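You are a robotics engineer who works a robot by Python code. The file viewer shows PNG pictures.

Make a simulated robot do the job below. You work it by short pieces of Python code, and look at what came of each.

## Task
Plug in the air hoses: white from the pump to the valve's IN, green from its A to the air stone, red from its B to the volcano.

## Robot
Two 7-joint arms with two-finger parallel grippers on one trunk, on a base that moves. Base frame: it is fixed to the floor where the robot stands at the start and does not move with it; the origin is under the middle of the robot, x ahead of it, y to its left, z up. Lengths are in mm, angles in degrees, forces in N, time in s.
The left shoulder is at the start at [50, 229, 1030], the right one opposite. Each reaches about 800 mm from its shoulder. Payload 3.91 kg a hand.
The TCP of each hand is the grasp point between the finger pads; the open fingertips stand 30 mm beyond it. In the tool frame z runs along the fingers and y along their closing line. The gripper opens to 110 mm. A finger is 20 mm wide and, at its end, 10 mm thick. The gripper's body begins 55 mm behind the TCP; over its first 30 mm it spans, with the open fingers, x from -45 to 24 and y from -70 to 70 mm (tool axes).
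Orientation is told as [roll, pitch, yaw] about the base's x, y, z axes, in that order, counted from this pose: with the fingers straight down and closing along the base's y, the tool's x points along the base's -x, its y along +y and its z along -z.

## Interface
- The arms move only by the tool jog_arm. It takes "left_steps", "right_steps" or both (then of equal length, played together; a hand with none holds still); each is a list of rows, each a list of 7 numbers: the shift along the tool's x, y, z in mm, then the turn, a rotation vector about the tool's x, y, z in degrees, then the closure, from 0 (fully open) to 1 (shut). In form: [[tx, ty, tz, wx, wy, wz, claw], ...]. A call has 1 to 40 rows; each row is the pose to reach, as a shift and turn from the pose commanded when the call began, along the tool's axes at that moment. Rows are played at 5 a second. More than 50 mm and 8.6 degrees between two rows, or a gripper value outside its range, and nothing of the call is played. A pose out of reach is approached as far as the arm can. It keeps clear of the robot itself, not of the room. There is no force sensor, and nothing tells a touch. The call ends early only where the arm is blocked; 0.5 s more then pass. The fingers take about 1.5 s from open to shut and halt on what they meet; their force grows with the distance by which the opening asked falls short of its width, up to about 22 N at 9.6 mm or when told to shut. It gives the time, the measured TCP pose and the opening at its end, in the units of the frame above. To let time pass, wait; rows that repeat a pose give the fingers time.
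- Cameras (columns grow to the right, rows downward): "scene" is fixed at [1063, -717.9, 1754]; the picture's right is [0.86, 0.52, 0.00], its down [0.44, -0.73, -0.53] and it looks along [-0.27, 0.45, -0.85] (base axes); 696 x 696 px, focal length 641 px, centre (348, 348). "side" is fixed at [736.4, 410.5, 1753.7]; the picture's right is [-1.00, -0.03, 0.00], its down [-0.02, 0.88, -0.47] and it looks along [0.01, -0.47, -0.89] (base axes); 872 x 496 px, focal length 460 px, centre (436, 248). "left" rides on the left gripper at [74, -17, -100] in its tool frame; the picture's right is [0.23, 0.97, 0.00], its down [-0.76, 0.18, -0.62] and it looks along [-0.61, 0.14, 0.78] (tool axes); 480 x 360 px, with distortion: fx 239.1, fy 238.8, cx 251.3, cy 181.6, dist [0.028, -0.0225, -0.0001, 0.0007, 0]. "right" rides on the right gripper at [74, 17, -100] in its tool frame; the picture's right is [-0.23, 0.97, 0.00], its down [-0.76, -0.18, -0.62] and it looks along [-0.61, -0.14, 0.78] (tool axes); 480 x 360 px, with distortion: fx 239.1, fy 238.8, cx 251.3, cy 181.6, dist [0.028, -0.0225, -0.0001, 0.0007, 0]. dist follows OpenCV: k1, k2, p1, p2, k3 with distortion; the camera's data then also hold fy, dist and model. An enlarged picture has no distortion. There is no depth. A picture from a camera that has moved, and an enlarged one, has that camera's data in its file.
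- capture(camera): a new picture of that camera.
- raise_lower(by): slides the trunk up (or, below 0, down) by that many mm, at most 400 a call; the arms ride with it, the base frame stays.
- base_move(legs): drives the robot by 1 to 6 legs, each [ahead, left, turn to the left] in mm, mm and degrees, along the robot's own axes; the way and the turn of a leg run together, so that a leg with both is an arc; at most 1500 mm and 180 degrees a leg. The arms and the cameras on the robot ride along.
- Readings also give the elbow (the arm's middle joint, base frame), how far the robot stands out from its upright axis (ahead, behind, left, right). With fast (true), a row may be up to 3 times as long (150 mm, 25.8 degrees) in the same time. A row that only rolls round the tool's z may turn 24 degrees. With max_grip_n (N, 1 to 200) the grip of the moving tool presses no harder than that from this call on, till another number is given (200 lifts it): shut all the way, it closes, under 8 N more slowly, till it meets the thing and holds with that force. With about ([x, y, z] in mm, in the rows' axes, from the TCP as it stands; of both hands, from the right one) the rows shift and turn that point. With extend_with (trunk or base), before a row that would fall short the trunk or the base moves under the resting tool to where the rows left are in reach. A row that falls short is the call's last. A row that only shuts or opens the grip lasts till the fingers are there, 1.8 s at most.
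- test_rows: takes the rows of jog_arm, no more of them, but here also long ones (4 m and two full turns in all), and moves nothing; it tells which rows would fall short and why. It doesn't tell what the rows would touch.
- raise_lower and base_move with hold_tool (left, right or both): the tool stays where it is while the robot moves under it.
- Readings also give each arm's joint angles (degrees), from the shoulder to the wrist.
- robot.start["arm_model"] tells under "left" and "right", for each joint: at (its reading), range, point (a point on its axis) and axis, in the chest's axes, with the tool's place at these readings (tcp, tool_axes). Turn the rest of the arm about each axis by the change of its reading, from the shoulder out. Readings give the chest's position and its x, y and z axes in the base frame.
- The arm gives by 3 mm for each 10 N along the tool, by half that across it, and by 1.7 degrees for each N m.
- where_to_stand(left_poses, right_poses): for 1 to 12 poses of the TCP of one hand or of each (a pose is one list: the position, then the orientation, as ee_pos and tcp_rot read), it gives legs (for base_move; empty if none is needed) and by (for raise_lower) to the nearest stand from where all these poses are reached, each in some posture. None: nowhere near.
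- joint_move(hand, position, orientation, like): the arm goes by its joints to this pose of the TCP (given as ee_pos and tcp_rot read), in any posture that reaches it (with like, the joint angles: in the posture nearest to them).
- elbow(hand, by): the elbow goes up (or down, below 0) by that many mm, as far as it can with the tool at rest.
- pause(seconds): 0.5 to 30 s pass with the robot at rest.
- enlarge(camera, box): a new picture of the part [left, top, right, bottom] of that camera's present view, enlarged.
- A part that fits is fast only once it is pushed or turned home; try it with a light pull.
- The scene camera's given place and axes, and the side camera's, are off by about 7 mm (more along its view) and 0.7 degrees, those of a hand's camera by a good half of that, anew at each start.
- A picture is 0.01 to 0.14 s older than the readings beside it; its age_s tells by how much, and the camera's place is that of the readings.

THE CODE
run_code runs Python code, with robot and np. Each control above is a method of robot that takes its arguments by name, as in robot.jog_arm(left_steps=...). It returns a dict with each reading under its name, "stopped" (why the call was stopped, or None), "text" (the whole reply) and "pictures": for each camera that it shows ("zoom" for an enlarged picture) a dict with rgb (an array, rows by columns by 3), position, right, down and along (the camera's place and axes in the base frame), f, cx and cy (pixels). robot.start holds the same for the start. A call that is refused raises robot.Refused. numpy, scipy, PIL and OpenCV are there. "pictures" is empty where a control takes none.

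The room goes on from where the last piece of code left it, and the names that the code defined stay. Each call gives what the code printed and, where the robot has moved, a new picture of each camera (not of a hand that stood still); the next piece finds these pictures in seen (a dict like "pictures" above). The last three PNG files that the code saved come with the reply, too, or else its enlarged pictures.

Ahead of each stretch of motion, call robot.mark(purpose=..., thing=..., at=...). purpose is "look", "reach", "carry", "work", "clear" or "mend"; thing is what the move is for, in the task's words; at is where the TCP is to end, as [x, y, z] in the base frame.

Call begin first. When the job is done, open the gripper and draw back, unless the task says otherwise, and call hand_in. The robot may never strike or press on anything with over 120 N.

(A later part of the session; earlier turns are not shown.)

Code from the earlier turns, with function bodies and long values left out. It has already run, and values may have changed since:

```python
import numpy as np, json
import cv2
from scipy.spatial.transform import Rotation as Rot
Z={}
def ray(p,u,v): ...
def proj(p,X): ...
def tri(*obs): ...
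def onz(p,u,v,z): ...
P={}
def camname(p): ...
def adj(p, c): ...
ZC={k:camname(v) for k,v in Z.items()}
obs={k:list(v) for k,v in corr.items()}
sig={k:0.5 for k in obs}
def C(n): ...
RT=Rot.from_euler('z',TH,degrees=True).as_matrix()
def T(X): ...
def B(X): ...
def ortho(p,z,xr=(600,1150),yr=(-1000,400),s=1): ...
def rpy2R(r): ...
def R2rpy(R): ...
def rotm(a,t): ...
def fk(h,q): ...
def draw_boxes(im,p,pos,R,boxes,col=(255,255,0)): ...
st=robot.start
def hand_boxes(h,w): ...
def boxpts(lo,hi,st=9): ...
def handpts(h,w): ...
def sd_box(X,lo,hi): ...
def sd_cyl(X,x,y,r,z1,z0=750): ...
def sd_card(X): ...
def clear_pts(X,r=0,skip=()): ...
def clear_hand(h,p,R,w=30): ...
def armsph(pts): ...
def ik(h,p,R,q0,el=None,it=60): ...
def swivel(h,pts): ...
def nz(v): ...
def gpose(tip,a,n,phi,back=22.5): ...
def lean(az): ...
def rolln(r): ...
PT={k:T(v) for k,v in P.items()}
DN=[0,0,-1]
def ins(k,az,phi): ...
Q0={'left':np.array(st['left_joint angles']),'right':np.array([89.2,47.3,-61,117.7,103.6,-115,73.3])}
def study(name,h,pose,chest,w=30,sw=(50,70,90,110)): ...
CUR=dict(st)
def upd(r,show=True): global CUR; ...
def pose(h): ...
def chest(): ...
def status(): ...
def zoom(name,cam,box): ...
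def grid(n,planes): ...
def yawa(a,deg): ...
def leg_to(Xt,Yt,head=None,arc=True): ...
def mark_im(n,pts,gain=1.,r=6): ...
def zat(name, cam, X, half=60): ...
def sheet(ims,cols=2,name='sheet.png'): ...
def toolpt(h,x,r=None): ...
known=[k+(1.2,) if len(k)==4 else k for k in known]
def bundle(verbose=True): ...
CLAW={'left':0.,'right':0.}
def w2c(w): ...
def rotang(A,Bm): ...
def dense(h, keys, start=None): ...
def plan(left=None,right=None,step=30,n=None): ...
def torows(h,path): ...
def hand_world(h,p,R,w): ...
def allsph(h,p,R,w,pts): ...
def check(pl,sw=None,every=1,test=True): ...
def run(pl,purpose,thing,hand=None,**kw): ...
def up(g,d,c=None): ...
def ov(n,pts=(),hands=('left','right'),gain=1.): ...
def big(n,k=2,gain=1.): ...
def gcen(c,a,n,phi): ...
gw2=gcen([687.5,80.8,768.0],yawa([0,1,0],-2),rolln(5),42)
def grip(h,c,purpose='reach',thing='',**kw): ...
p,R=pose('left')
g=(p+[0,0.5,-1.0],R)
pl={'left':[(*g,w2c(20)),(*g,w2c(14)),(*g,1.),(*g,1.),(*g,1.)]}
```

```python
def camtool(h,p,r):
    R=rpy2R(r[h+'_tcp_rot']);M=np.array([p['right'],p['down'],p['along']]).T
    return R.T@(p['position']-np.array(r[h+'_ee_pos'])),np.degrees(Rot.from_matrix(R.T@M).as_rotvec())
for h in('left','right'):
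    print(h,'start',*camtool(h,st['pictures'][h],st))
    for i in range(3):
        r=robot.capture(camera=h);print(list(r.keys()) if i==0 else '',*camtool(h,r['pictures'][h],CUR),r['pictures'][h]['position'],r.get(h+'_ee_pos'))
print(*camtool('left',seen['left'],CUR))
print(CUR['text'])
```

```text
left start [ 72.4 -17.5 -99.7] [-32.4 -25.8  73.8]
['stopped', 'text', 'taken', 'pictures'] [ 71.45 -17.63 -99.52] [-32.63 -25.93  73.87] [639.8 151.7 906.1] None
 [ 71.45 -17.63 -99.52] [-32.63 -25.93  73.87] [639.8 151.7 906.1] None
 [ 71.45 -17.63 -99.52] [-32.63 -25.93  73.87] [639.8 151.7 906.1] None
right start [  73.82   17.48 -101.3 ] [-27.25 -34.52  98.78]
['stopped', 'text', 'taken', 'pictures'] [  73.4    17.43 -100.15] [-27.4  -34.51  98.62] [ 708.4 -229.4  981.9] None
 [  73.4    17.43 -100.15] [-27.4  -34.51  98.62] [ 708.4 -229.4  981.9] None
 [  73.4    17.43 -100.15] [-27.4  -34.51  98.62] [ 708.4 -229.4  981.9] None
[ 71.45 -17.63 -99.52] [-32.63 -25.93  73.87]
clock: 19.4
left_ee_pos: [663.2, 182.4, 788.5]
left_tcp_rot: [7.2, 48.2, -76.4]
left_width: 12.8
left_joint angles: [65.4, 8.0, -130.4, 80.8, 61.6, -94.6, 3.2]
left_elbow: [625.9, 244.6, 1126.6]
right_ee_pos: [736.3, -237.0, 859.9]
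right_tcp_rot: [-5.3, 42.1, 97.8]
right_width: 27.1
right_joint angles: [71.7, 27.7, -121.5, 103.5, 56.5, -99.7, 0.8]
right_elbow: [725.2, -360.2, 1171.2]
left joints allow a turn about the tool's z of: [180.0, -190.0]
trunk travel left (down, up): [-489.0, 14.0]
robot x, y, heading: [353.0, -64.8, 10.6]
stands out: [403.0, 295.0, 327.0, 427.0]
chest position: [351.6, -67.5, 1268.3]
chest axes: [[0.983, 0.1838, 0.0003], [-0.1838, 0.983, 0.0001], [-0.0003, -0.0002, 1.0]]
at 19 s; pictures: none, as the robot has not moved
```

```python
MOUNT={'left':(np.array([73.2,-17.3,-99.8]),Rot.from_rotvec(np.radians([-32.5,-25.85,73.83])).as_matrix()),
       'right':(np.array([73.7,17.3,-100.3]),Rot.from_rotvec(np.radians([-27.32,-34.52,98.7])).as_matrix())}
def orthoM(p):
    U,_,Vt=np.linalg.svd(np.array([p['right'],p['down'],p['along']]).T);return U@Vt
def tool_from_cam(h,p):
    R=orthoM(p)@MOUNT[h][1].T;return p['position']-R@MOUNT[h][0],R
def fused(h):
    p=robot.capture(camera=h)['pictures'][h]
    R1=orthoM(p)@MOUNT[h][1].T;R2=rpy2R(CUR[h+'_tcp_rot']);R=Rot.from_matrix([R1,R2]).mean().as_matrix()
    return (p['position']-R@MOUNT[h][0]+np.array(CUR[h+'_ee_pos']))/2,R
FUS={}
def upd(r,show=True):
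    global CUR
    CUR=r
    for h in('left','right'): FUS[h]=fused(h)
    if show: status()
    return r
def pose(h): return T(FUS[h][0]),RT.T@FUS[h][1]
def zoom(name,cam,box):
    z=dict(robot.enlarge(camera=cam,box=[int(round(b)) for b in box])['pictures']['zoom'])
    if cam in MOUNT:
        p,R=FUS[cam];z['position']=p+R@MOUNT[cam][0];z['right'],z['down'],z['along']=(R@MOUNT[cam][1]).T
    z['tools']={h:FUS[h] for h in FUS}
    Z[name]=z;ZC[name]=cam;return z
def ov(n,pts=(),hands=('left','right'),gain=1.):
    im=mark_im(n,pts,gain,4)
    for h in hands:
        if ZC[n] in (h,'scene','side'): draw_boxes(im,C(n),*Z[n]['tools'][h],hand_boxes(h,CUR[h+'_width'])[:2],(0,255,255))
    return im
upd(CUR,False)
known=known[:7]
for n,h,s,a,b in [('rf1','right',-1,(261,122),(341,269)),('rf2','right',1,(156,112),(153,298)),('lf1','left',-1,(296,114),(299,284)),('lf2','left',1,(234,97),(162,237))]:
    p,R=tool_from_cam(h,Z[n])
    known.append((n,p+R@[9.7,s*55.3,29.7],*a,.3));known.append((n,p+R@[-9.7,s*55.3,29.7],*b,.3))
obs['w2t']=[('l2a',254,38),('d7',440,254)];sig['w2t']=.3;P['w2t']=B([687,102.4,766])
s=bundle();print(s.fun[24:24+2*len(known)])
for k in ['pump','IN','A','B','stone','volc','w1tip','w2t']: print(k,PT[k])
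gl=gcen([680,68,816],[0,np.cos(np.radians(27)),-np.sin(np.radians(27))],rolln(5),42)
gw1=gcen([690.3,-353.3+21.5,767.2],yawa([0,-1,0],1),rolln(4),48)
pl=plan(left=[up(pose('left'),[-2,-3,15]),gl],right=[up(gw1,25)],step=18);check(pl,every=2)
```

```text
cost 25.305179362605198 plug z 766.2876566357861 {'scene': array([-1.87, -0.03, -4.35, -0.03, -0.84,  0.17]), 'side': array([ 0.49,  2.03, -3.99, -0.18, -0.18,  0.13]), 'left': array([ 3.69,  0.9 , -2.51,  0.42,  0.05,  0.19]), 'right': array([ 0.8 ,  2.91,  4.64, -0.1 , -0.15,  0.2 ])}
[ 0.08 -0.61  0.5  -0.49 -0.27 -0.03  0.73  0.06 -0.52 -0.52  0.36  0.36  0.08 -0.42 -0.18 -0.71  0.4   0.19 -0.16  0.1   0.36  0.53  0.09 -0.65
  0.25  0.91 -0.   -0.47 -0.25  0.36]
pump [1026.37 -254.71  827.52]
IN [ 993.52 -337.72  811.31]
A [ 986.68 -382.54  811.69]
B [ 979.86 -426.8   811.43]
stone [ 982.36 -564.5   807.27]
volc [ 778.38 -573.98  793.44]
w1tip [ 688.34 -354.24  766.22]
w2t [687.56 101.51 766.09]
 0 | l [685  58 792] e0 sw109 q[-130   82   62  -95    3] fin(4.2, table) body(9.3, card) arm(81.7, card) | r [ 682 -364  858] e0 sw103 q[-121  103   57 -100    1] fin(44.6, card) body(46.7, card) arm(121.2, card) | L-R 82
 2 | l [682  56 812] e0 sw108 q[-129   89   62  -94    5] fin(23.3, table) body(23.5, card) arm(98.2, card) | r [ 683 -352  848] e0 sw103 q[-121  100   57  -99    1] fin(38.2, card) body(40.4, card) arm(115.0, card) | L-R 62
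 4 | l [680  56 828] e0 sw107 q[-126   97   61  -90    6] fin(37.9, table) body(36.6, card) arm(115.4, card) | r [ 685 -339  837] e0 sw102 q[-121   97   57  -99    1] fin(31.0, card) body(33.3, card) arm(107.9, card) | L-R 63
 6 | l [679  56 840] e0 sw106 q[-125  104   60  -85    6] fin(48.1, table) body(46.3, card) arm(128.4, card) | r [ 687 -325  826] e0 sw101 q[-120   93   57  -98    1] fin(23.8, card) body(26.1, card) arm(100.8, card) | L-R 76
 8 | l [678  57 844] e0 sw106 q[-123  107   59  -80    6] fin(51.9, table) body(51.2, card) arm(135.3, card) | r [ 688 -313  816] e0 sw100 q[-120   90   57  -98    1] fin(17.5, card) body(19.8, card) arm(94.6, card) | L-R 92
 9 | l [678  57 844] e0 sw106 q[-123  108   58  -79    5] fin(51.9, table) body(51.7, card) arm(135.9, card) | r [ 688 -312  814] e0 sw100 q[-120   89   57  -98    1] fin(16.5, card) body(18.9, card) arm(93.7, card) | L-R 94
every row is in reach
at 19 s; pictures: scene, side
```

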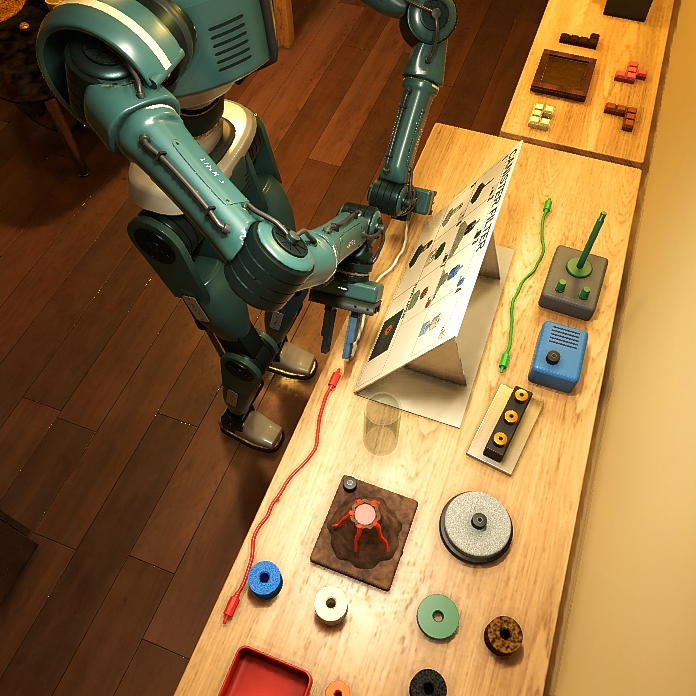

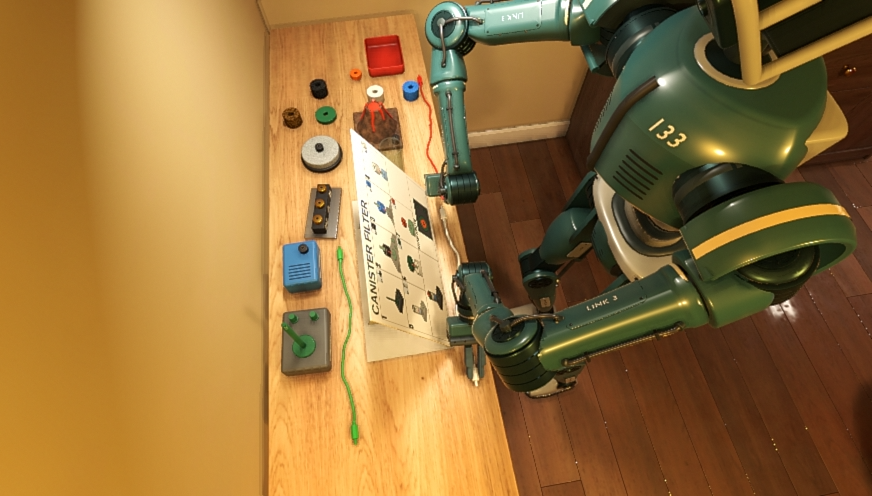

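```python
r=run(pl,'reach','white hose',hand='right')
c=B([689,-333,766])
zat('r3a','right',c,38);zat('s8','scene',c,40)
sheet([cv2.resize(ov('r3a'),None,fx=2,fy=2),ov('s8')],2)
```

```text
t 21.8 stopped None chest [ 333.87 -129.65 1269.1 ] head [353.0, -64.9, 10.6] out [408.0, 295.0, 434.0, 369.0]
  left [678.11  56.9  843.02] rpy [5.4, 20.8, -75.4] w 12.8 q [  76   29 -124  108   58  -79    5] sw 106 arm (136.4, 'card') hand ((51.1, 'table'), (51.5, 'card'))
  right [ 688.77 -311.85  813.74] rpy [-5.6, 41.6, 97.7] w 27.1 q [  65   16 -120   90   57  -97    1] sw 100 arm (93.7, 'card') hand ((15.8, 'card'), (18.5, 'card'))
  err left [ 0.07 -0.3  -0.9 ] 0.31 deg
  err right [ 0.37 -0.1  -0.7 ] 0.33 deg
at 22 s; pictures: scene, right, left, side, sheet.png
```

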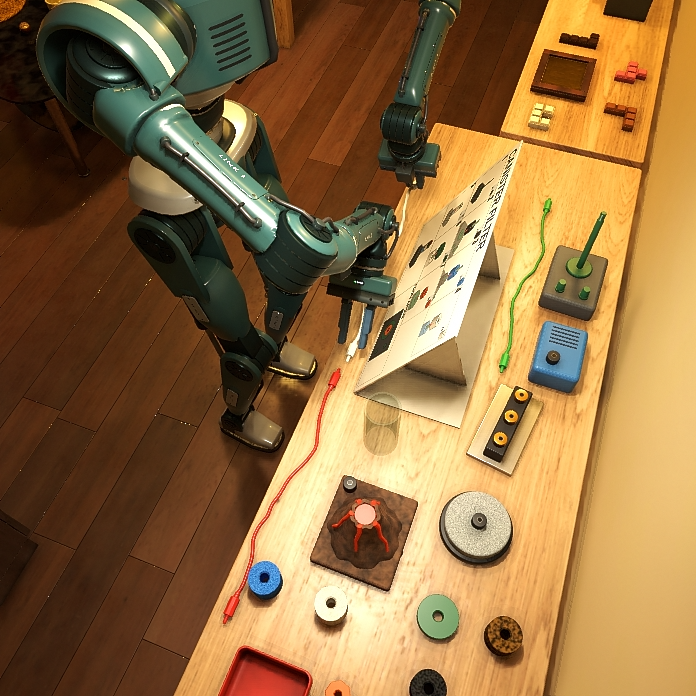

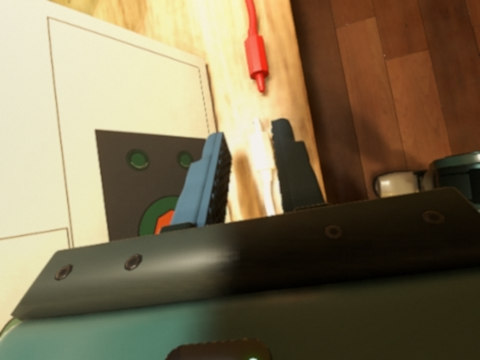

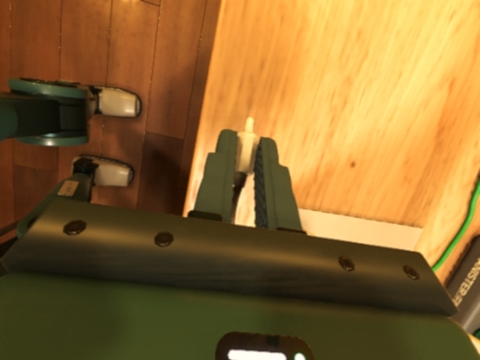

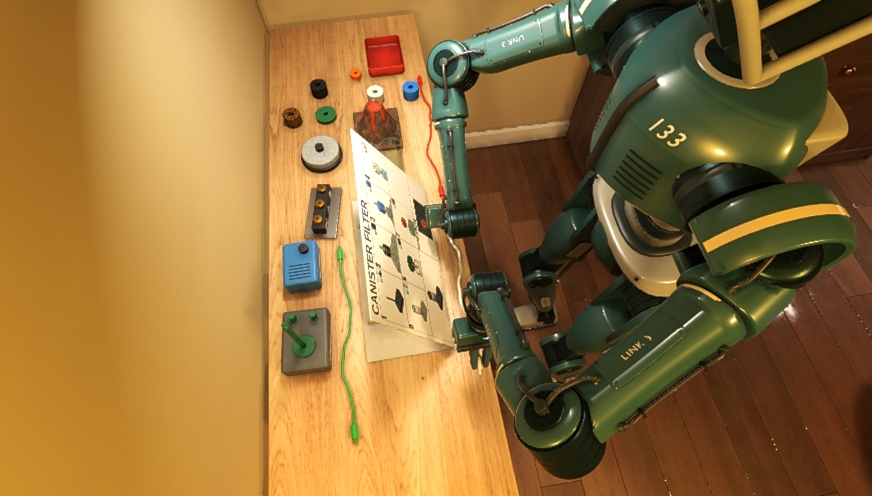

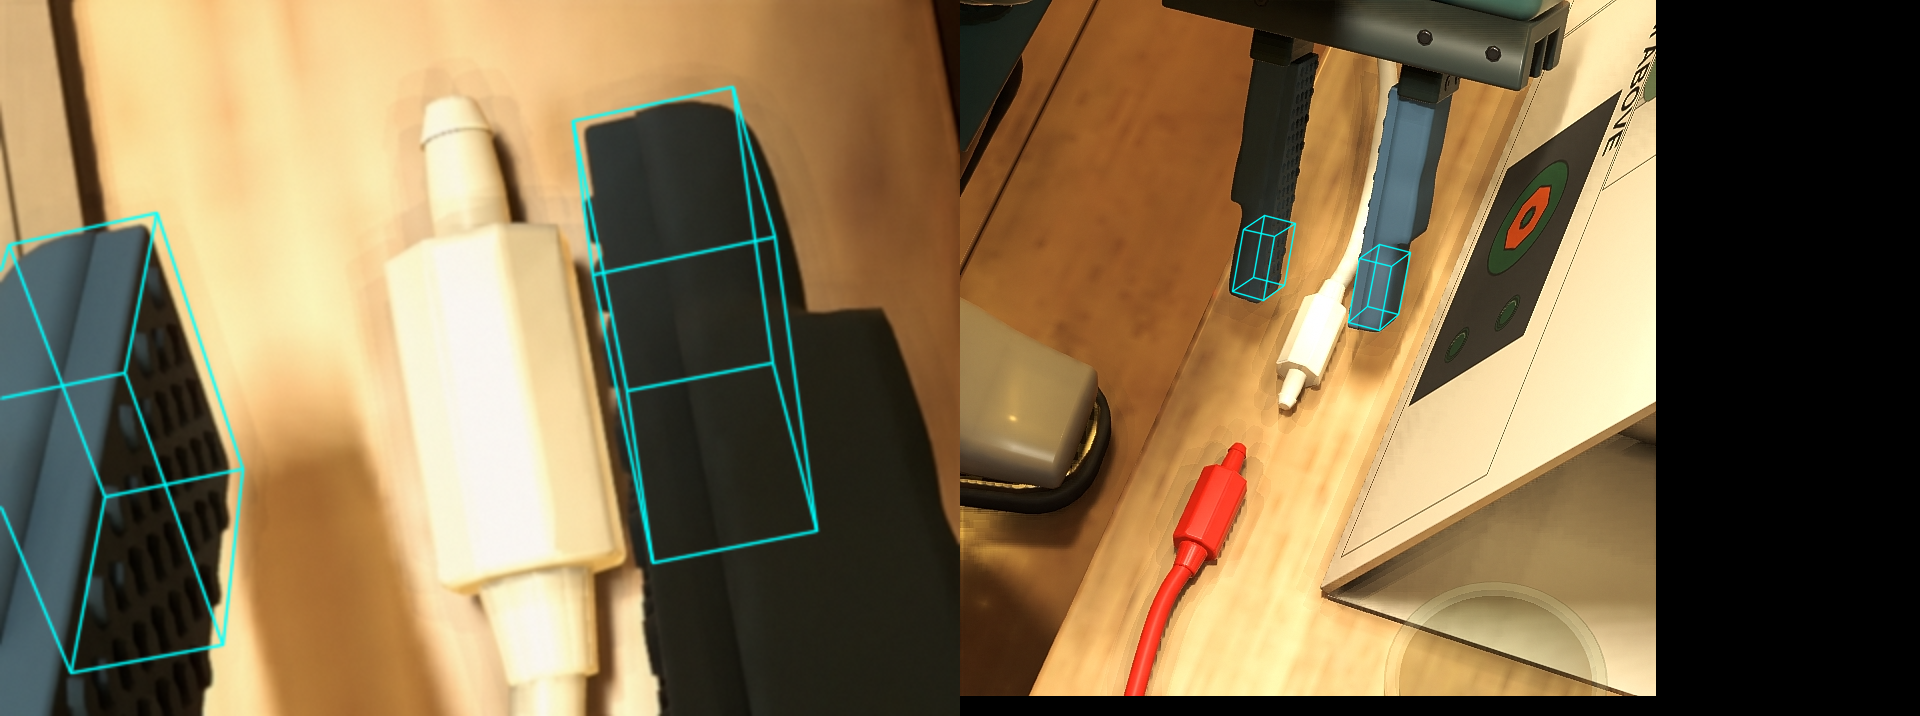

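```python
print(T(tri((C('r3a'),225,49),(C('s8'),327,408))[0]),T(onz(C('r3a'),225,49,766)),T(onz(C('r3a'),276,340,766)),T(onz(C('s8'),327,408,766)),T(onz(C('s8'),375,283,766)))
obs['w1t']=[('r3a',225,49),('s8',327,408)];sig['w1t']=.3;P['w1t']=B([688,-354,766])
t=T(onz(C('r3a'),225,49,766))
gw1=gcen([t[0],t[1]+21.5,767.0],yawa([0,-1,0],1),rolln(4),48)
pl=plan(right=[gw1],n=4)
pl['right']+= [(*gw1,w2c(16)),(*gw1,1.),(*gw1,1.),(*gw1,1.)]
check(pl,test=False,every=3)
r=run(pl,'reach','white hose')
zat('r4a','right',c+B([0,-5,0]),30);zat('s8','scene',c,40)
sheet([cv2.resize(ov('r4a'),None,fx=2,fy=2),ov('s8')],2)
```

```text
[ 689.46 -353.86  763.31] [ 689.02 -352.97  766.  ] [ 688.48 -306.99  766.  ] [ 690.1  -355.33  766.  ] [ 687.9  -307.82  766.  ]
 0 | r [ 689 -312  810] e0 sw100 q[-121   89   57  -97    1] fin(14.4, card) body(17.0, card) arm(92.0, card) | L-R 95
 3 | r [ 687 -311  789] e0 sw100 q[-122   84   56  -95    0] fin(-0.3, table) body(7.4, card) arm(82.2, card) | L-R 103
 6 | r [ 687 -311  789] e0 sw100 q[-122   84   56  -95    0] fin(0.1, table) body(7.4, card) arm(82.2, card) | L-R 103
 7 | r [ 687 -311  789] e0 sw100 q[-122   84   56  -95    0] fin(0.1, table) body(7.4, card) arm(82.2, card) | L-R 103
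t 24.3 stopped None chest [ 333.89 -129.55 1269.1 ] head [353.0, -64.8, 10.6] out [406.0, 295.0, 436.0, 360.0]
  left [677.88  56.99 843.06] rpy [5.6, 20.4, -75.3] w 12.8 q [  76   30 -123  108   58  -78    6] sw 106 arm (137.1, 'card') hand ((51.1, 'table'), (52.1, 'card'))
  right [ 687.37 -312.46  789.88] rpy [-5.3, 42.1, 97.8] w 12.8 q [  62   14 -121   84   56  -95    0] sw 100 arm (81.8, 'card') hand ((0.9, 'table'), (7.2, 'card'))
  err right [ 0.26 -1.03  0.64] 0.29 deg
at 24 s; pictures: scene, right, side, sheet.png
```

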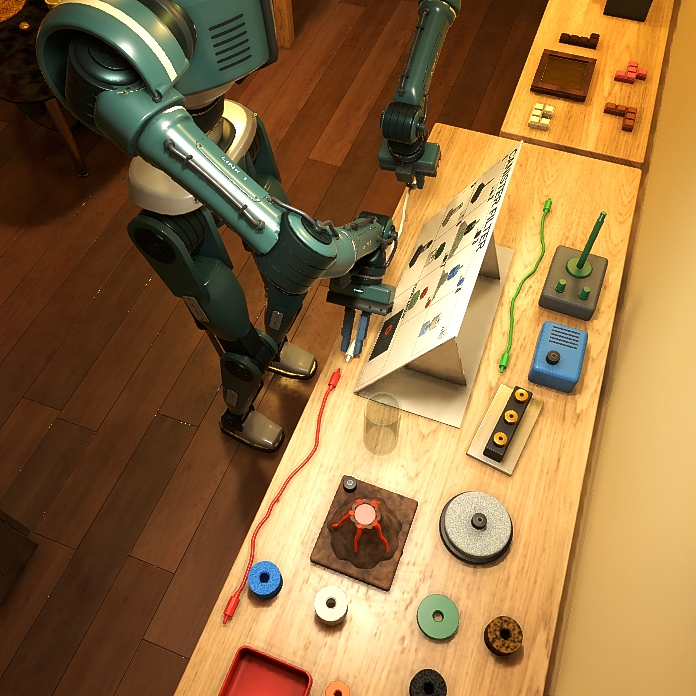

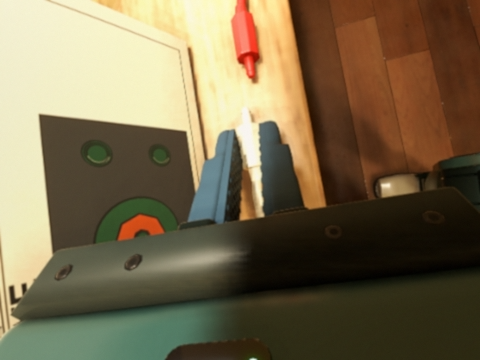

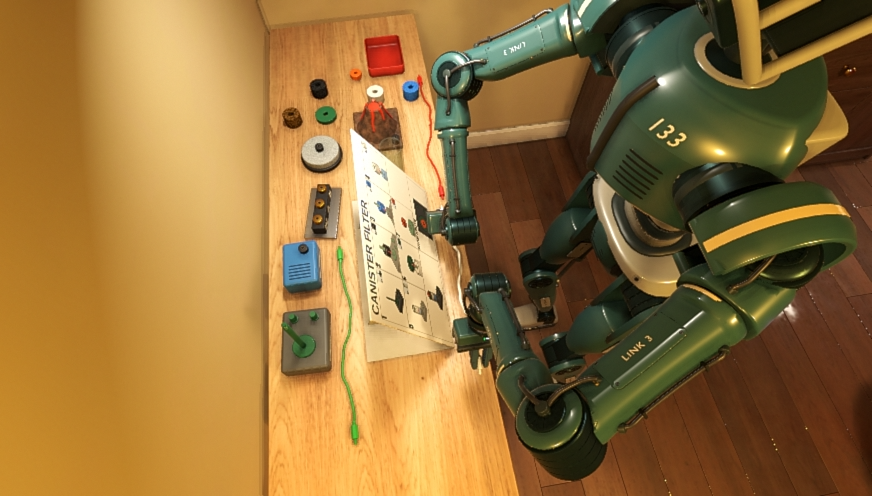

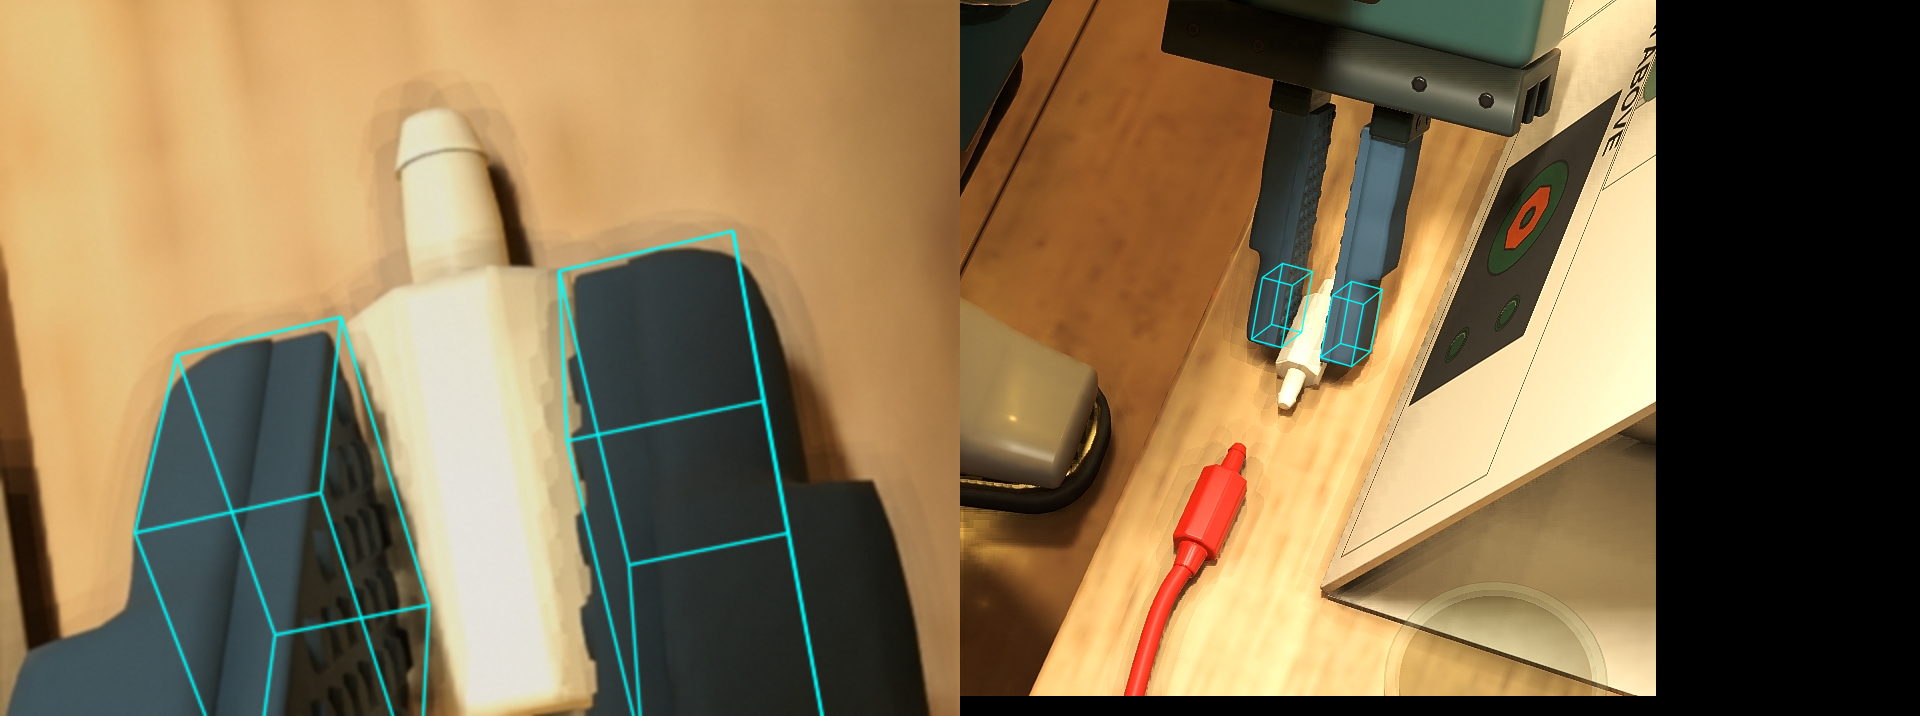

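```python
PLUG={}
def setplug(h,tip,a,ps=None):
    p,R=ps or pose(h);PLUG[h]=(R.T@(np.array(tip,float)-p),R.T@nz(a));print(h,'plug in tool',PLUG[h],'phi',np.degrees(np.arctan2(PLUG[h][1][0],PLUG[h][1][2])))
setplug('left',[687.5,102,766],[0,1,0],(np.array([685.4,59.0,788.5]),RT.T@rpy2R([7.4,48.1,-76.3])))
setplug('right',[689,-353.8,766],[0,-1,0])
def ppose(h,tip,a,n):
    t,at=PLUG[h];nt=nz(np.array([0,0,-1.])+at*at[2]);a=nz(a);n=nz(np.array(n,float)-a*(a@np.array(n,float)))
    R=np.c_[a,n,np.cross(a,n)]@np.c_[at,nt,np.cross(at,nt)].T
    return np.array(tip,float)-R@t,R
def plugnow(h):
    p,R=pose(h);return p+R@PLUG[h][0],R@PLUG[h][1]
def tilt(sgn,deg):
    d=np.radians(deg);return [0,sgn*np.cos(d),-np.sin(d)],[0,sgn*np.sin(d),np.cos(d)]
print(plugnow('left'),plugnow('right'))
KL=[ppose('left',[680,55,850],*tilt(1,38)),ppose('left',[715,-50,980],*tilt(1,65)),ppose('left',[790,-165,1110],DN,lean(90))]
KR=[ppose('right',[682,-352,815],*tilt(-1,18)),ppose('right',[715,-385,965],*tilt(-1,58)),ppose('right',[790,-420,1110],DN,lean(-95))]
pl=plan(left=KL,right=KR,step=30);check(pl,every=2)
def backs(pl):
    out=[]
    for i in range(len(next(iter(pl.values())))):
        b=[]
        for h in('left','right'):
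            p,R=pl[h][i][:2] if h in pl else pose(h);b.append(p+R@(PLUG[h][0]-46*PLUG[h][1]))
        out.append(int(np.linalg.norm(b[0]-b[1])))
    return out
print(backs(pl))
```

```text
left plug in tool (array([11.84, -1.51, 47.09]), array([ 0.67, -0.04,  0.74])) phi 41.853779120042816
right plug in tool (array([14.55,  0.65, 45.49]), array([0.74, 0.02, 0.67])) phi 47.81732848707977
(array([678.95,  84.61, 803.12]), array([-0.03,  0.88, -0.47])) (array([ 689. , -353.8,  766. ]), array([-0., -1.,  0.]))
 0 | l [678  56 846] e0 sw106 q[-123  109   58  -78    5] fin(54.2, table) body(53.5, card) arm(138.3, card) | r [ 687 -313  793] e0 sw100 q[-121   86   56  -95    0] fin(3.5, table) body(9.3, card) arm(84.1, card) | L-R 107
 2 | l [679  46 871] e0 sw105 q[-121  112   63  -76   -1] fin(64.8, card) body(64.8, card) arm(147.3, card) | r [ 684 -315  816] e0 sw99 q[-119   95   57  -92   -1] fin(25.9, table) body(25.2, card) arm(102.0, card) | L-R 128
 4 | l [683  24 915] e0 sw103 q[-116  116   70  -72   -9] fin(77.4, card) body(83.8, card) arm(162.3, card) | r [ 683 -322  860] e0 sw99 q[-114  108   60  -85   -7] fin(49.8, card) body(51.2, card) arm(129.3, card) | L-R 173
 6 | l [693  -2 959] e0 sw100 q[-110  119   77  -69  -12] fin(90.5, card) body(96.6, card) arm(177.2, card) | r [ 689 -338  910] e0 sw99 q[-110  117   66  -78  -15] fin(69.9, card) body(75.3, card) arm(154.7, card) | L-R 222
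 8 | l [ 706  -29 1001] e0 sw98 q[-105  119   84  -66  -15] fin(99.9, card) body(104.3, card) arm(191.6, card) | r [ 701 -361  962] e0 sw98 q[-104  121   77  -71  -29] fin(85.5, card) body(91.6, card) arm(172.6, card) | L-R 262
10 | l [ 721  -57 1041] e0 sw95 q[-99 117  91 -63 -19] fin(107.1, card) body(109.3, card) arm(206.3, card) | r [ 715 -383 1012] e0 sw96 q[-99 118  93 -67 -45] fin(97.6, card) body(101.4, card) arm(192.0, card) | L-R 286
12 | l [ 740  -84 1080] e0 sw93 q[-94 113  97 -61 -23] fin(110.2, card) body(118.3, card) arm(219.4, card) | r [ 733 -403 1059] e0 sw93 q[-94 113 108 -68 -57] fin(105.6, card) body(116.0, card) arm(220.3, card) | L-R 275
14 | l [ 763 -112 1116] e0 sw90 q[-90 107 103 -59 -27] fin(109.3, card) body(134.0, card) arm(230.5, card) | r [ 758 -423 1105] e0 sw91 q[-91 104 122 -71 -67] fin(107.7, card) body(141.7, card) arm(250.6, card) | L-R 260
16 | l [ 784 -135 1144] e0 sw87 q[-86 102 107 -57 -30] fin(113.6, card) body(150.1, card) arm(237.9, card) | r [ 780 -439 1140] e0 sw89 q[-88  95 132 -74 -73] fin(113.8, card) body(167.4, card) arm(274.4, card) | L-R 248
18 | l [ 791 -142 1153] e0 sw86 q[-85 100 109 -57 -31] fin(117.0, card) body(155.4, card) arm(240.2, card) | r [ 788 -444 1151] e0 sw89 q[-87  92 135 -75 -75] fin(119.2, card) body(176.7, card) arm(282.2, card) | L-R 245
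every row is in reach
[355, 350, 342, 332, 321, 312, 305, 299, 293, 288, 283, 278, 273, 268, 263, 259, 257, 255, 255]
at 24 s; pictures: scene, side
```

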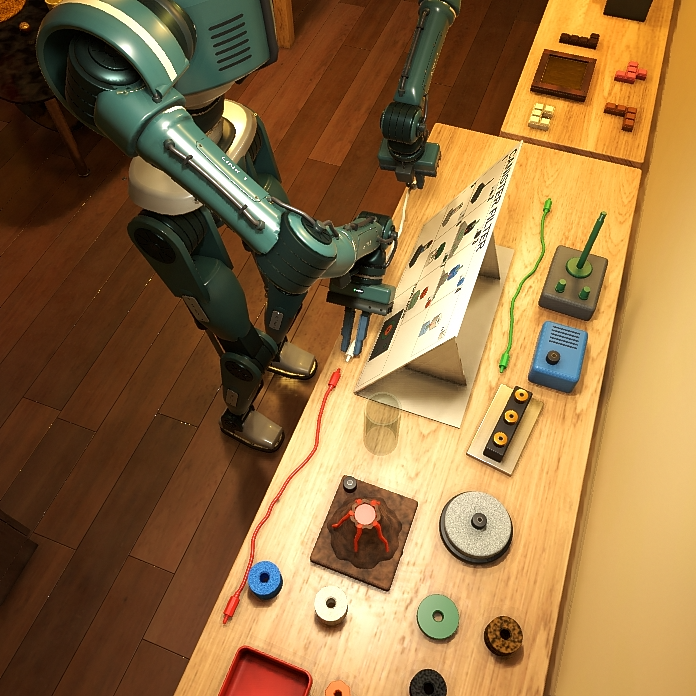

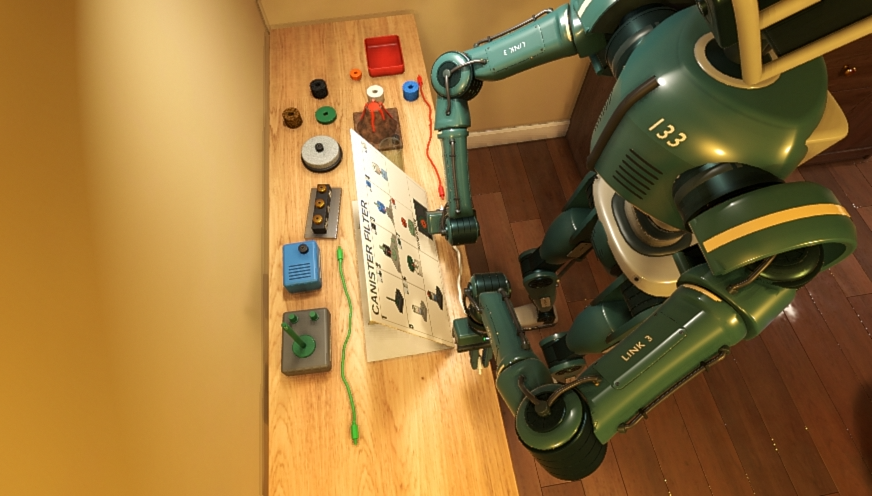

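```python
r=run(pl,'carry','white hose')
```

```text
t 28.7 stopped None chest [ 334.04 -130.39 1267.1 ] head [353.0, -64.8, 10.6] out [515.0, 295.0, 439.0, 580.0]
  left [ 791.4  -143.77 1152.41] rpy [2.8, -41.6, -84.0] w 12.8 q [ 89  32 -84  99 108 -58 -31] sw 86 arm (239.2, 'card') hand ((116.7, 'card'), (155.1, 'card'))
  right [ 786.55 -443.79 1152.03] rpy [-1.6, -47.9, 97.9] w 12.8 q [ 87  75 -85  92 134 -76 -74] sw 88 arm (282.4, 'card') hand ((121.3, 'card'), (177.3, 'card'))
  err left [ 0.58 -1.36 -0.59] 0.30 deg
  err right [-1.71  0.09  0.69] 0.51 deg
at 29 s; pictures: scene, right, left, side
```

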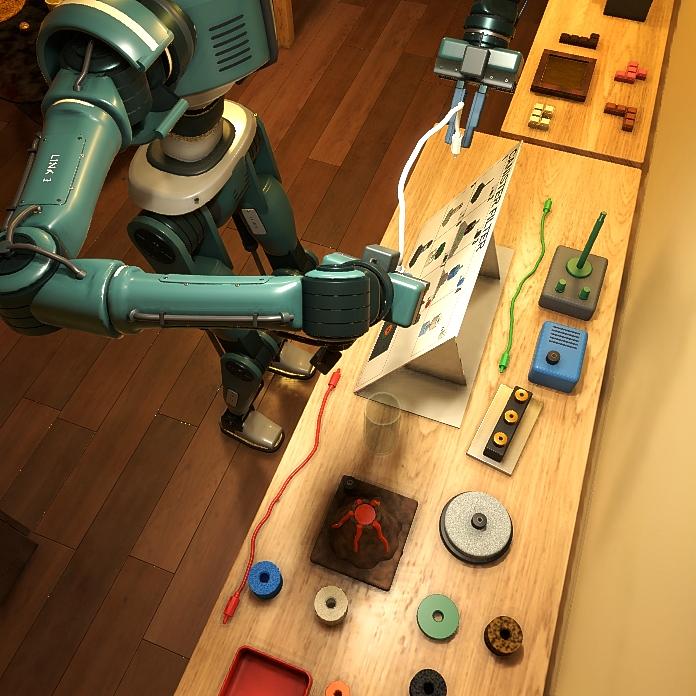

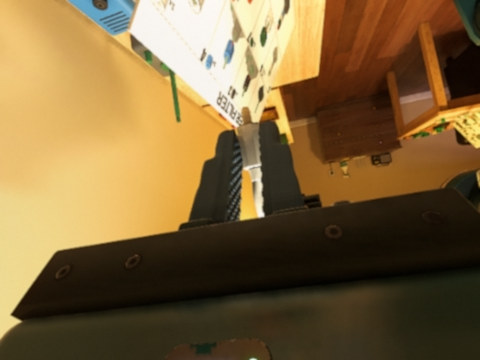

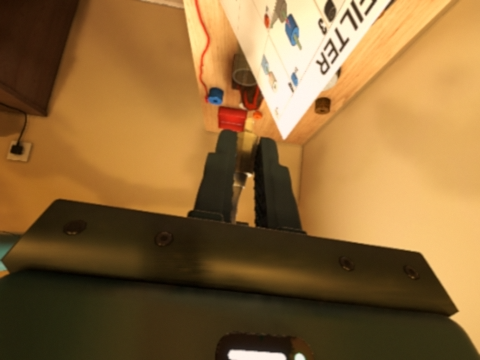

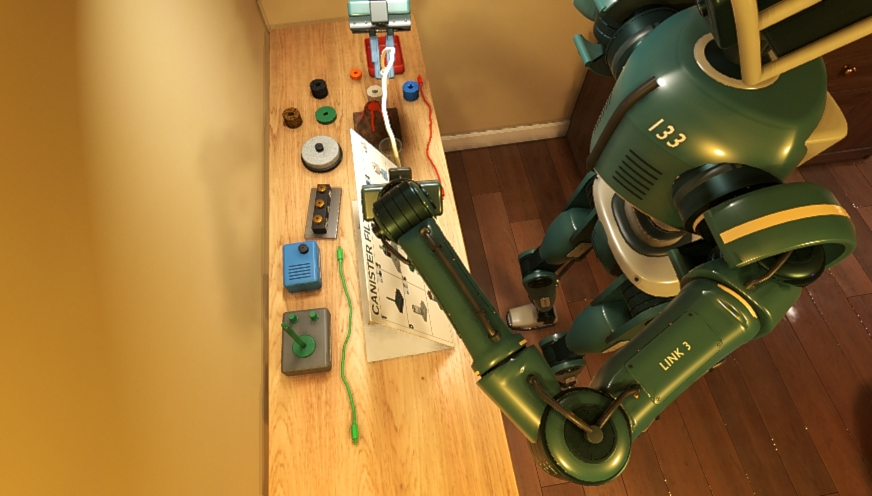

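```python
lg=leg_to(545,-118);print(lg)
robot.mark(purpose='carry',thing='white hose',at=B(pose('left')[0]+[211,12,0]).tolist())
r=upd(robot.base_move(legs=[lg]));print(r['text'])
```

```text
[210.9803852752256, 12.038383528036514, -0.1920089270474019]
t 34.5 stopped stopped in leg 1: the robot was blocked (the scanner: something stands in the base's way); the commanded pose is now the measured one chest [ 483.75 -121.29 1268.  ] head [500.8, -34.0, 10.1] out [515.0, 295.0, 439.0, 580.0]
  left [ 942.02 -135.88 1152.45] rpy [2.6, -41.5, -84.2] w 12.8 q [ 89  32 -84  99 108 -58 -31] sw 86 arm (145.8, 'wall') hand ((110.6, 'card'), (125.0, 'wall'))
  right [ 935.97 -436.22 1151.83] rpy [-1.5, -47.7, 97.6] w 12.8 q [ 87  75 -85  92 134 -76 -74] sw 88 arm (163.4, 'wall') hand ((109.9, 'card'), (135.9, 'wall'))
clock: 34.5
left_ee_pos: [951.2, 36.0, 1152.3]
left_tcp_rot: [2.6, -41.5, -84.2]
left_width: 12.8
left_joint angles: [88.9, 32.3, -83.8, 99.2, 108.3, -58.0, -31.1]
left_elbow: [748.6, 400.6, 1267.0]
right_ee_pos: [999.5, -260.1, 1152.1]
right_tcp_rot: [-1.5, -47.7, 97.6]
right_width: 12.8
right_joint angles: [87.2, 75.2, -84.6, 92.1, 134.5, -75.9, -74.4]
right_elbow: [736.3, -519.5, 1264.7]
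trunk travel left (down, up): [-488.0, 15.0]
robot x, y, heading: [500.8, -34.0, 10.1]
stands out: [515.0, 295.0, 439.0, 580.0]
chest position: [497.7, -31.9, 1268.0]
chest axes: [[0.9836, 0.1804, 0.0], [-0.1804, 0.9836, 0.0], [0.0, 0.0, 1.0]]
stopped in leg 1: the robot was blocked (the scanner: something stands in the base's way); the commanded pose is now the measured one
at 35 s; pictures: scene, right, left, side
```

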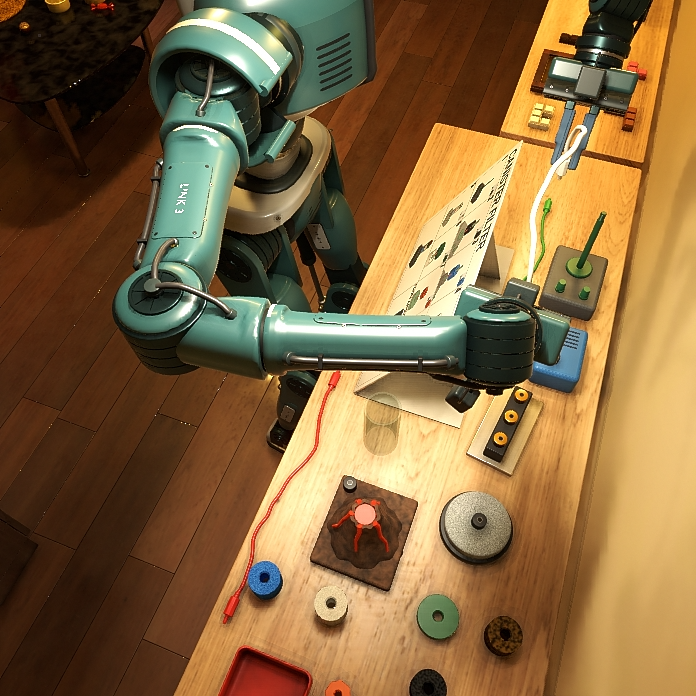

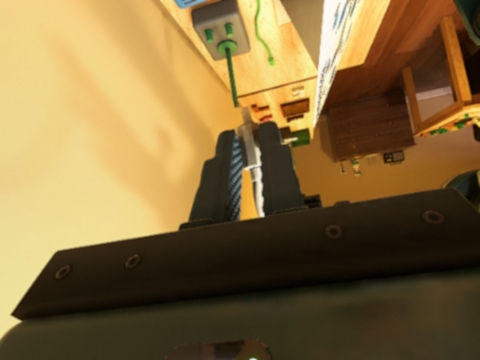

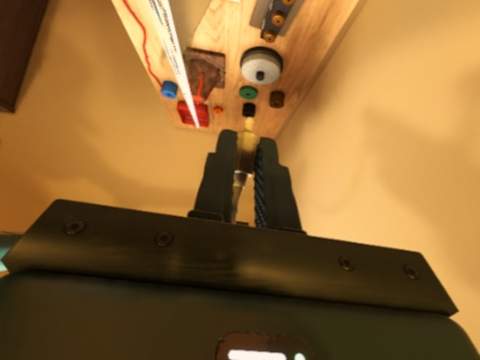

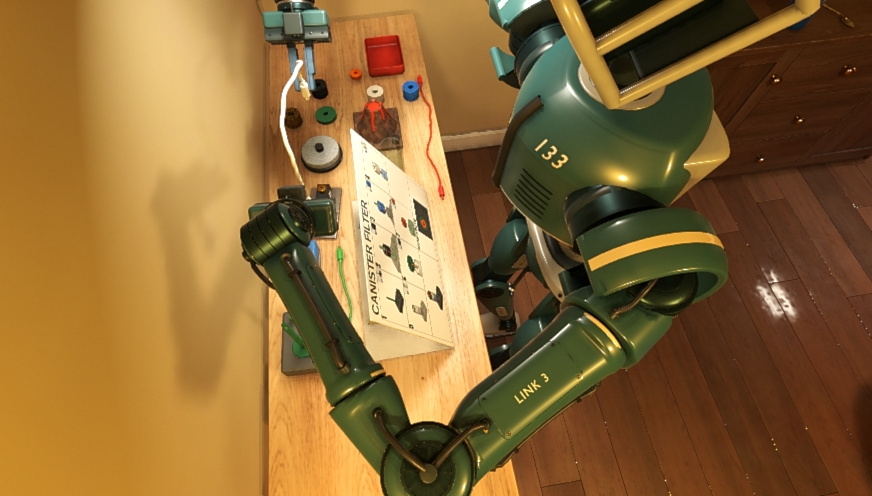

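```python
def study(name,h,pose_,chest_=None,w=15,sw=(70,90,110),q0=None):
    cp,cR=chest() if chest_ is None else (np.array(chest_,float),np.eye(3))
    p,R=pose_[:2];print(name,h,cp,'hand',clear_hand(h,p,R,w))
    q=CUR[h+'_joint angles'] if q0 is None else q0
    for s_ in sw:
        q,e=ik(h,cR.T@(p-cp),cR.T@R,q,s_,150);pts=fk(h,q)[2]@cR.T+cp
        print('   sw',s_,'err %.1f'%e,np.round(q).astype(int),'elbow',np.round(pts[3]).astype(int),clear_pts(*armsph(pts)))
for az in (85,95,105):
    study('pump az%d'%az,'left',ppose('left',PT['pump']-[0,0,12],DN,lean(az)),sw=(70,90,110,130))
for az in (-95,-105,-115):
    study('IN az%d'%az,'right',ppose('right',PT['IN']-[0,0,12],DN,lean(az)))
study('pump','left',ppose('left',PT['pump']-[0,0,12],DN,lean(90)),[484,-200,1270],sw=(70,90,110,130))
for y in (-121,-60,0):
    study('g2','left',gcen([947,152,767],[0,1,0],rolln(0),45),[484,y,1270],27,q0=Q0['left'])
```

```text
pump az85 left [ 483.75 -121.29 1268.  ] hand ((1.6, 'pump'), (31.7, 'wall'))
   sw 70 err 1.4 [ 60 -17 -63   8  97 -59 -95] elbow [ 791   -1 1132] (11.9, 'card')
   sw 90 err 2.2 [ 60 -17 -62   8  96 -59 -95] elbow [ 791   -1 1132] (11.9, 'card')
   sw 110 err 1.8 [ 60 -17 -62   7  96 -59 -95] elbow [ 791   -1 1132] (11.9, 'card')
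   sw 130 err 0.9 [ 60 -17 -62   7  96 -59 -95] elbow [ 791   -1 1132] (11.9, 'card')
pump az95 left [ 483.75 -121.29 1268.  ] hand ((1.5, 'pump'), (38.2, 'rod'))
   sw 70 err 0.0 [ 58  -3 -82  38 102 -44 -68] elbow [ 797   73 1107] (-4.0, 'card')
   sw 90 err 0.0 [  64   -3 -101   38  124  -38  -71] elbow [ 811   72 1132] (11.2, 'card')
   sw 110 err 0.0 [  70   -5 -119   38  149  -34  -80] elbow [ 820   63 1156] (25.3, 'card')
   sw 130 err 34.5 [  75   -8 -134   38  164  -32  -89] elbow [ 824   49 1174] (34.3, 'card')
pump az105 left [ 483.75 -121.29 1268.  ] hand ((1.4, 'pump'), (45.0, 'filter'))
   sw 70 err 0.0 [ 56   2 -83  49  88 -37 -45] elbow [ 794   97 1098] (-14.5, 'card')
   sw 90 err 0.0 [  65    1 -102   49  108  -28  -47] elbow [ 813   95 1131] (6.1, 'card')
   sw 110 err 0.0 [  72   -2 -120   49  136  -21  -58] elbow [ 826   82 1164] (21.9, 'card')
   sw 130 err 27.1 [  78   -6 -136   49  164  -18  -78] elbow [ 831   61 1191] (32.4, 'card')
IN az-95 right [ 483.75 -121.29 1268.  ] hand ((0.2, 'valve'), (40.2, 'stone'))
   sw 70 err 0.0 [ 39  38 -52  56 109 -66 -97] elbow [ 702 -531 1079] (64.7, 'card')
   sw 90 err 0.0 [  50   42  -76   56  129  -58 -102] elbow [ 721 -545 1115] (69.9, 'card')
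   sw 110 err 0.0 [  62   43 -103   56  152  -52 -111] elbow [ 745 -546 1151] (71.6, 'card')
IN az-105 right [ 483.75 -121.29 1268.  ] hand ((0.2, 'valve'), (44.7, 'stone'))
   sw 70 err 0.0 [ 33  42 -48  66 106 -57 -86] elbow [ 674 -547 1073] (65.8, 'card')
   sw 90 err 0.0 [ 46  47 -74  66 127 -47 -92] elbow [ 698 -565 1115] (70.6, 'card')
   sw 110 err 0.0 [  61   48 -103   66  152  -40 -104] elbow [ 727 -566 1157] (71.1, 'card')
IN az-115 right [ 483.75 -121.29 1268.  ] hand ((0.2, 'valve'), (34.5, 'strut'))
   sw 70 err 0.0 [ 27  45 -45  74 101 -47 -74] elbow [ 650 -558 1068] (55.5, 'card')
   sw 90 err 0.0 [ 42  51 -72  74 121 -36 -81] elbow [ 678 -579 1114] (58.1, 'card')
   sw 110 err 0.0 [  60   51 -103   74  152  -27  -98] elbow [ 713 -580 1161] (58.5, 'card')
pump left [ 484. -200. 1270.] hand ((1.5, 'pump'), (36.2, 'rod'))
   sw 70 err 0.0 [ 56   8 -77  46 103 -52 -76] elbow [ 794   55 1102] (-5.8, 'card')
   sw 90 err 0.0 [ 64   9 -97  45 124 -44 -81] elbow [ 811   57 1132] (14.8, 'card')
   sw 110 err 0.0 [  71    7 -117   45  149  -39  -89] elbow [ 825   47 1163] (32.7, 'card')
   sw 130 err 34.8 [  77    3 -132   45  164  -37  -99] elbow [ 833   30 1185] (42.0, 'rod')
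g2 left [ 484. -121. 1270.] hand ((0.9, 'table'), (33.9, 'filter'))
   sw 70 err 0.0 [  45   17  -79   59   23 -100  -40] elbow [ 750  179 1058] (15.5, 'card')
   sw 90 err 0.0 [  55   17 -100   59   42  -95  -31] elbow [ 779  179 1093] (17.0, 'card')
   sw 110 err 0.0 [  64   14 -120   59   59  -87  -25] elbow [ 805  164 1128] (13.2, 'card')
g2 left [ 484.  -60. 1270.] hand ((0.9, 'table'), (33.9, 'filter'))
   sw 70 err 0.0 [  47    8  -85   52   28 -101  -36] elbow [ 764  190 1062] (20.9, 'card')
   sw 90 err 0.0 [  56    7 -104   52   47  -95  -29] elbow [ 789  187 1093] (21.1, 'card')
   sw 110 err 0.0 [  64    4 -123   52   65  -88  -24] elbow [ 808  171 1124] (16.5, 'card')
g2 left [ 484.    0. 1270.] hand ((0.9, 'table'), (33.9, 'filter'))
   sw 70 err 0.0 [ 49  -4 -89  40  32 -99 -35] elbow [ 768  188 1070] (20.3, 'card')
   sw 90 err 0.0 [  56   -5 -107   40   51  -95  -30] elbow [ 786  184 1093] (19.6, 'card')
   sw 110 err 0.0 [  62   -8 -125   40   70  -89  -26] elbow [ 798  171 1116] (15.5, 'card')
at 35 s; pictures: none, as the robot has not moved
```

```python
def armsph(pts):
    s,e,w=pts[1],pts[3],pts[5];t=np.linspace(0,1,12)[:,None]
    f=w+nz(pts[4]-w)*298;u=s+nz(pts[2]-s)*308
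    return np.vstack([w+(f-w)*t,[e],u+(s-u)*t]),np.r_[np.interp(t[:,0],[0,.25,.55,.75,1],[38,33,36,43,48]),58,np.full(12,55)]
def plug_lines(tip,a,n):
    a=nz(a);n=nz(n-a*(a@n));b=np.cross(a,n);L=[]
    def ring(s,r,k=24,ph=0): 
        t=np.linspace(0,2*np.pi,k+1)+ph;return tip-a*s+r*(np.outer(np.cos(t),n)+np.outer(np.sin(t),b))
    L+=[ring(0,1.9),ring(2.8,2.85),ring(12,7.58,8,np.pi/8),ring(38,7.58,8,np.pi/8),ring(46,3.4)]
    L+=[np.array([x,y]) for x,y in zip(L[2],L[3])]
    return L
def ovp(n,h,k=1,gain=1.,extra=(),plug=None):
    p=C(n);im=big(n,k,gain).copy();tp,R=Z[n]['tools'][h];t,a=plug or PLUG[h]
    for L in plug_lines(tp+R@t,R@a,R[:,1])+list(extra):
        uv=np.array([proj(p,x) for x in L])*k-.5;cv2.polylines(im,[np.round(uv*16).astype(np.int32)],False,(0,0,255),1,cv2.LINE_AA,4)
    return im
def pmid(h,s=15): t,a=plugnow(h);return B(t-a*s)
zat('l5','left',pmid('left'),28);zat('r5','right',pmid('right'),28);zat('s9','scene',pmid('left'),30);zat('d10','side',pmid('right'),30)
sheet([ovp('l5','left',2,1.5),ovp('r5','right',2,1.5),ovp('s9','left'),ovp('d10','right')],2)
sheet([big('l5',2,1.5),big('r5',2,1.5),big('s9',1),big('d10',1)],2,'raw.png')
```

```text
at 35 s; pictures: sheet.png, raw.png
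```

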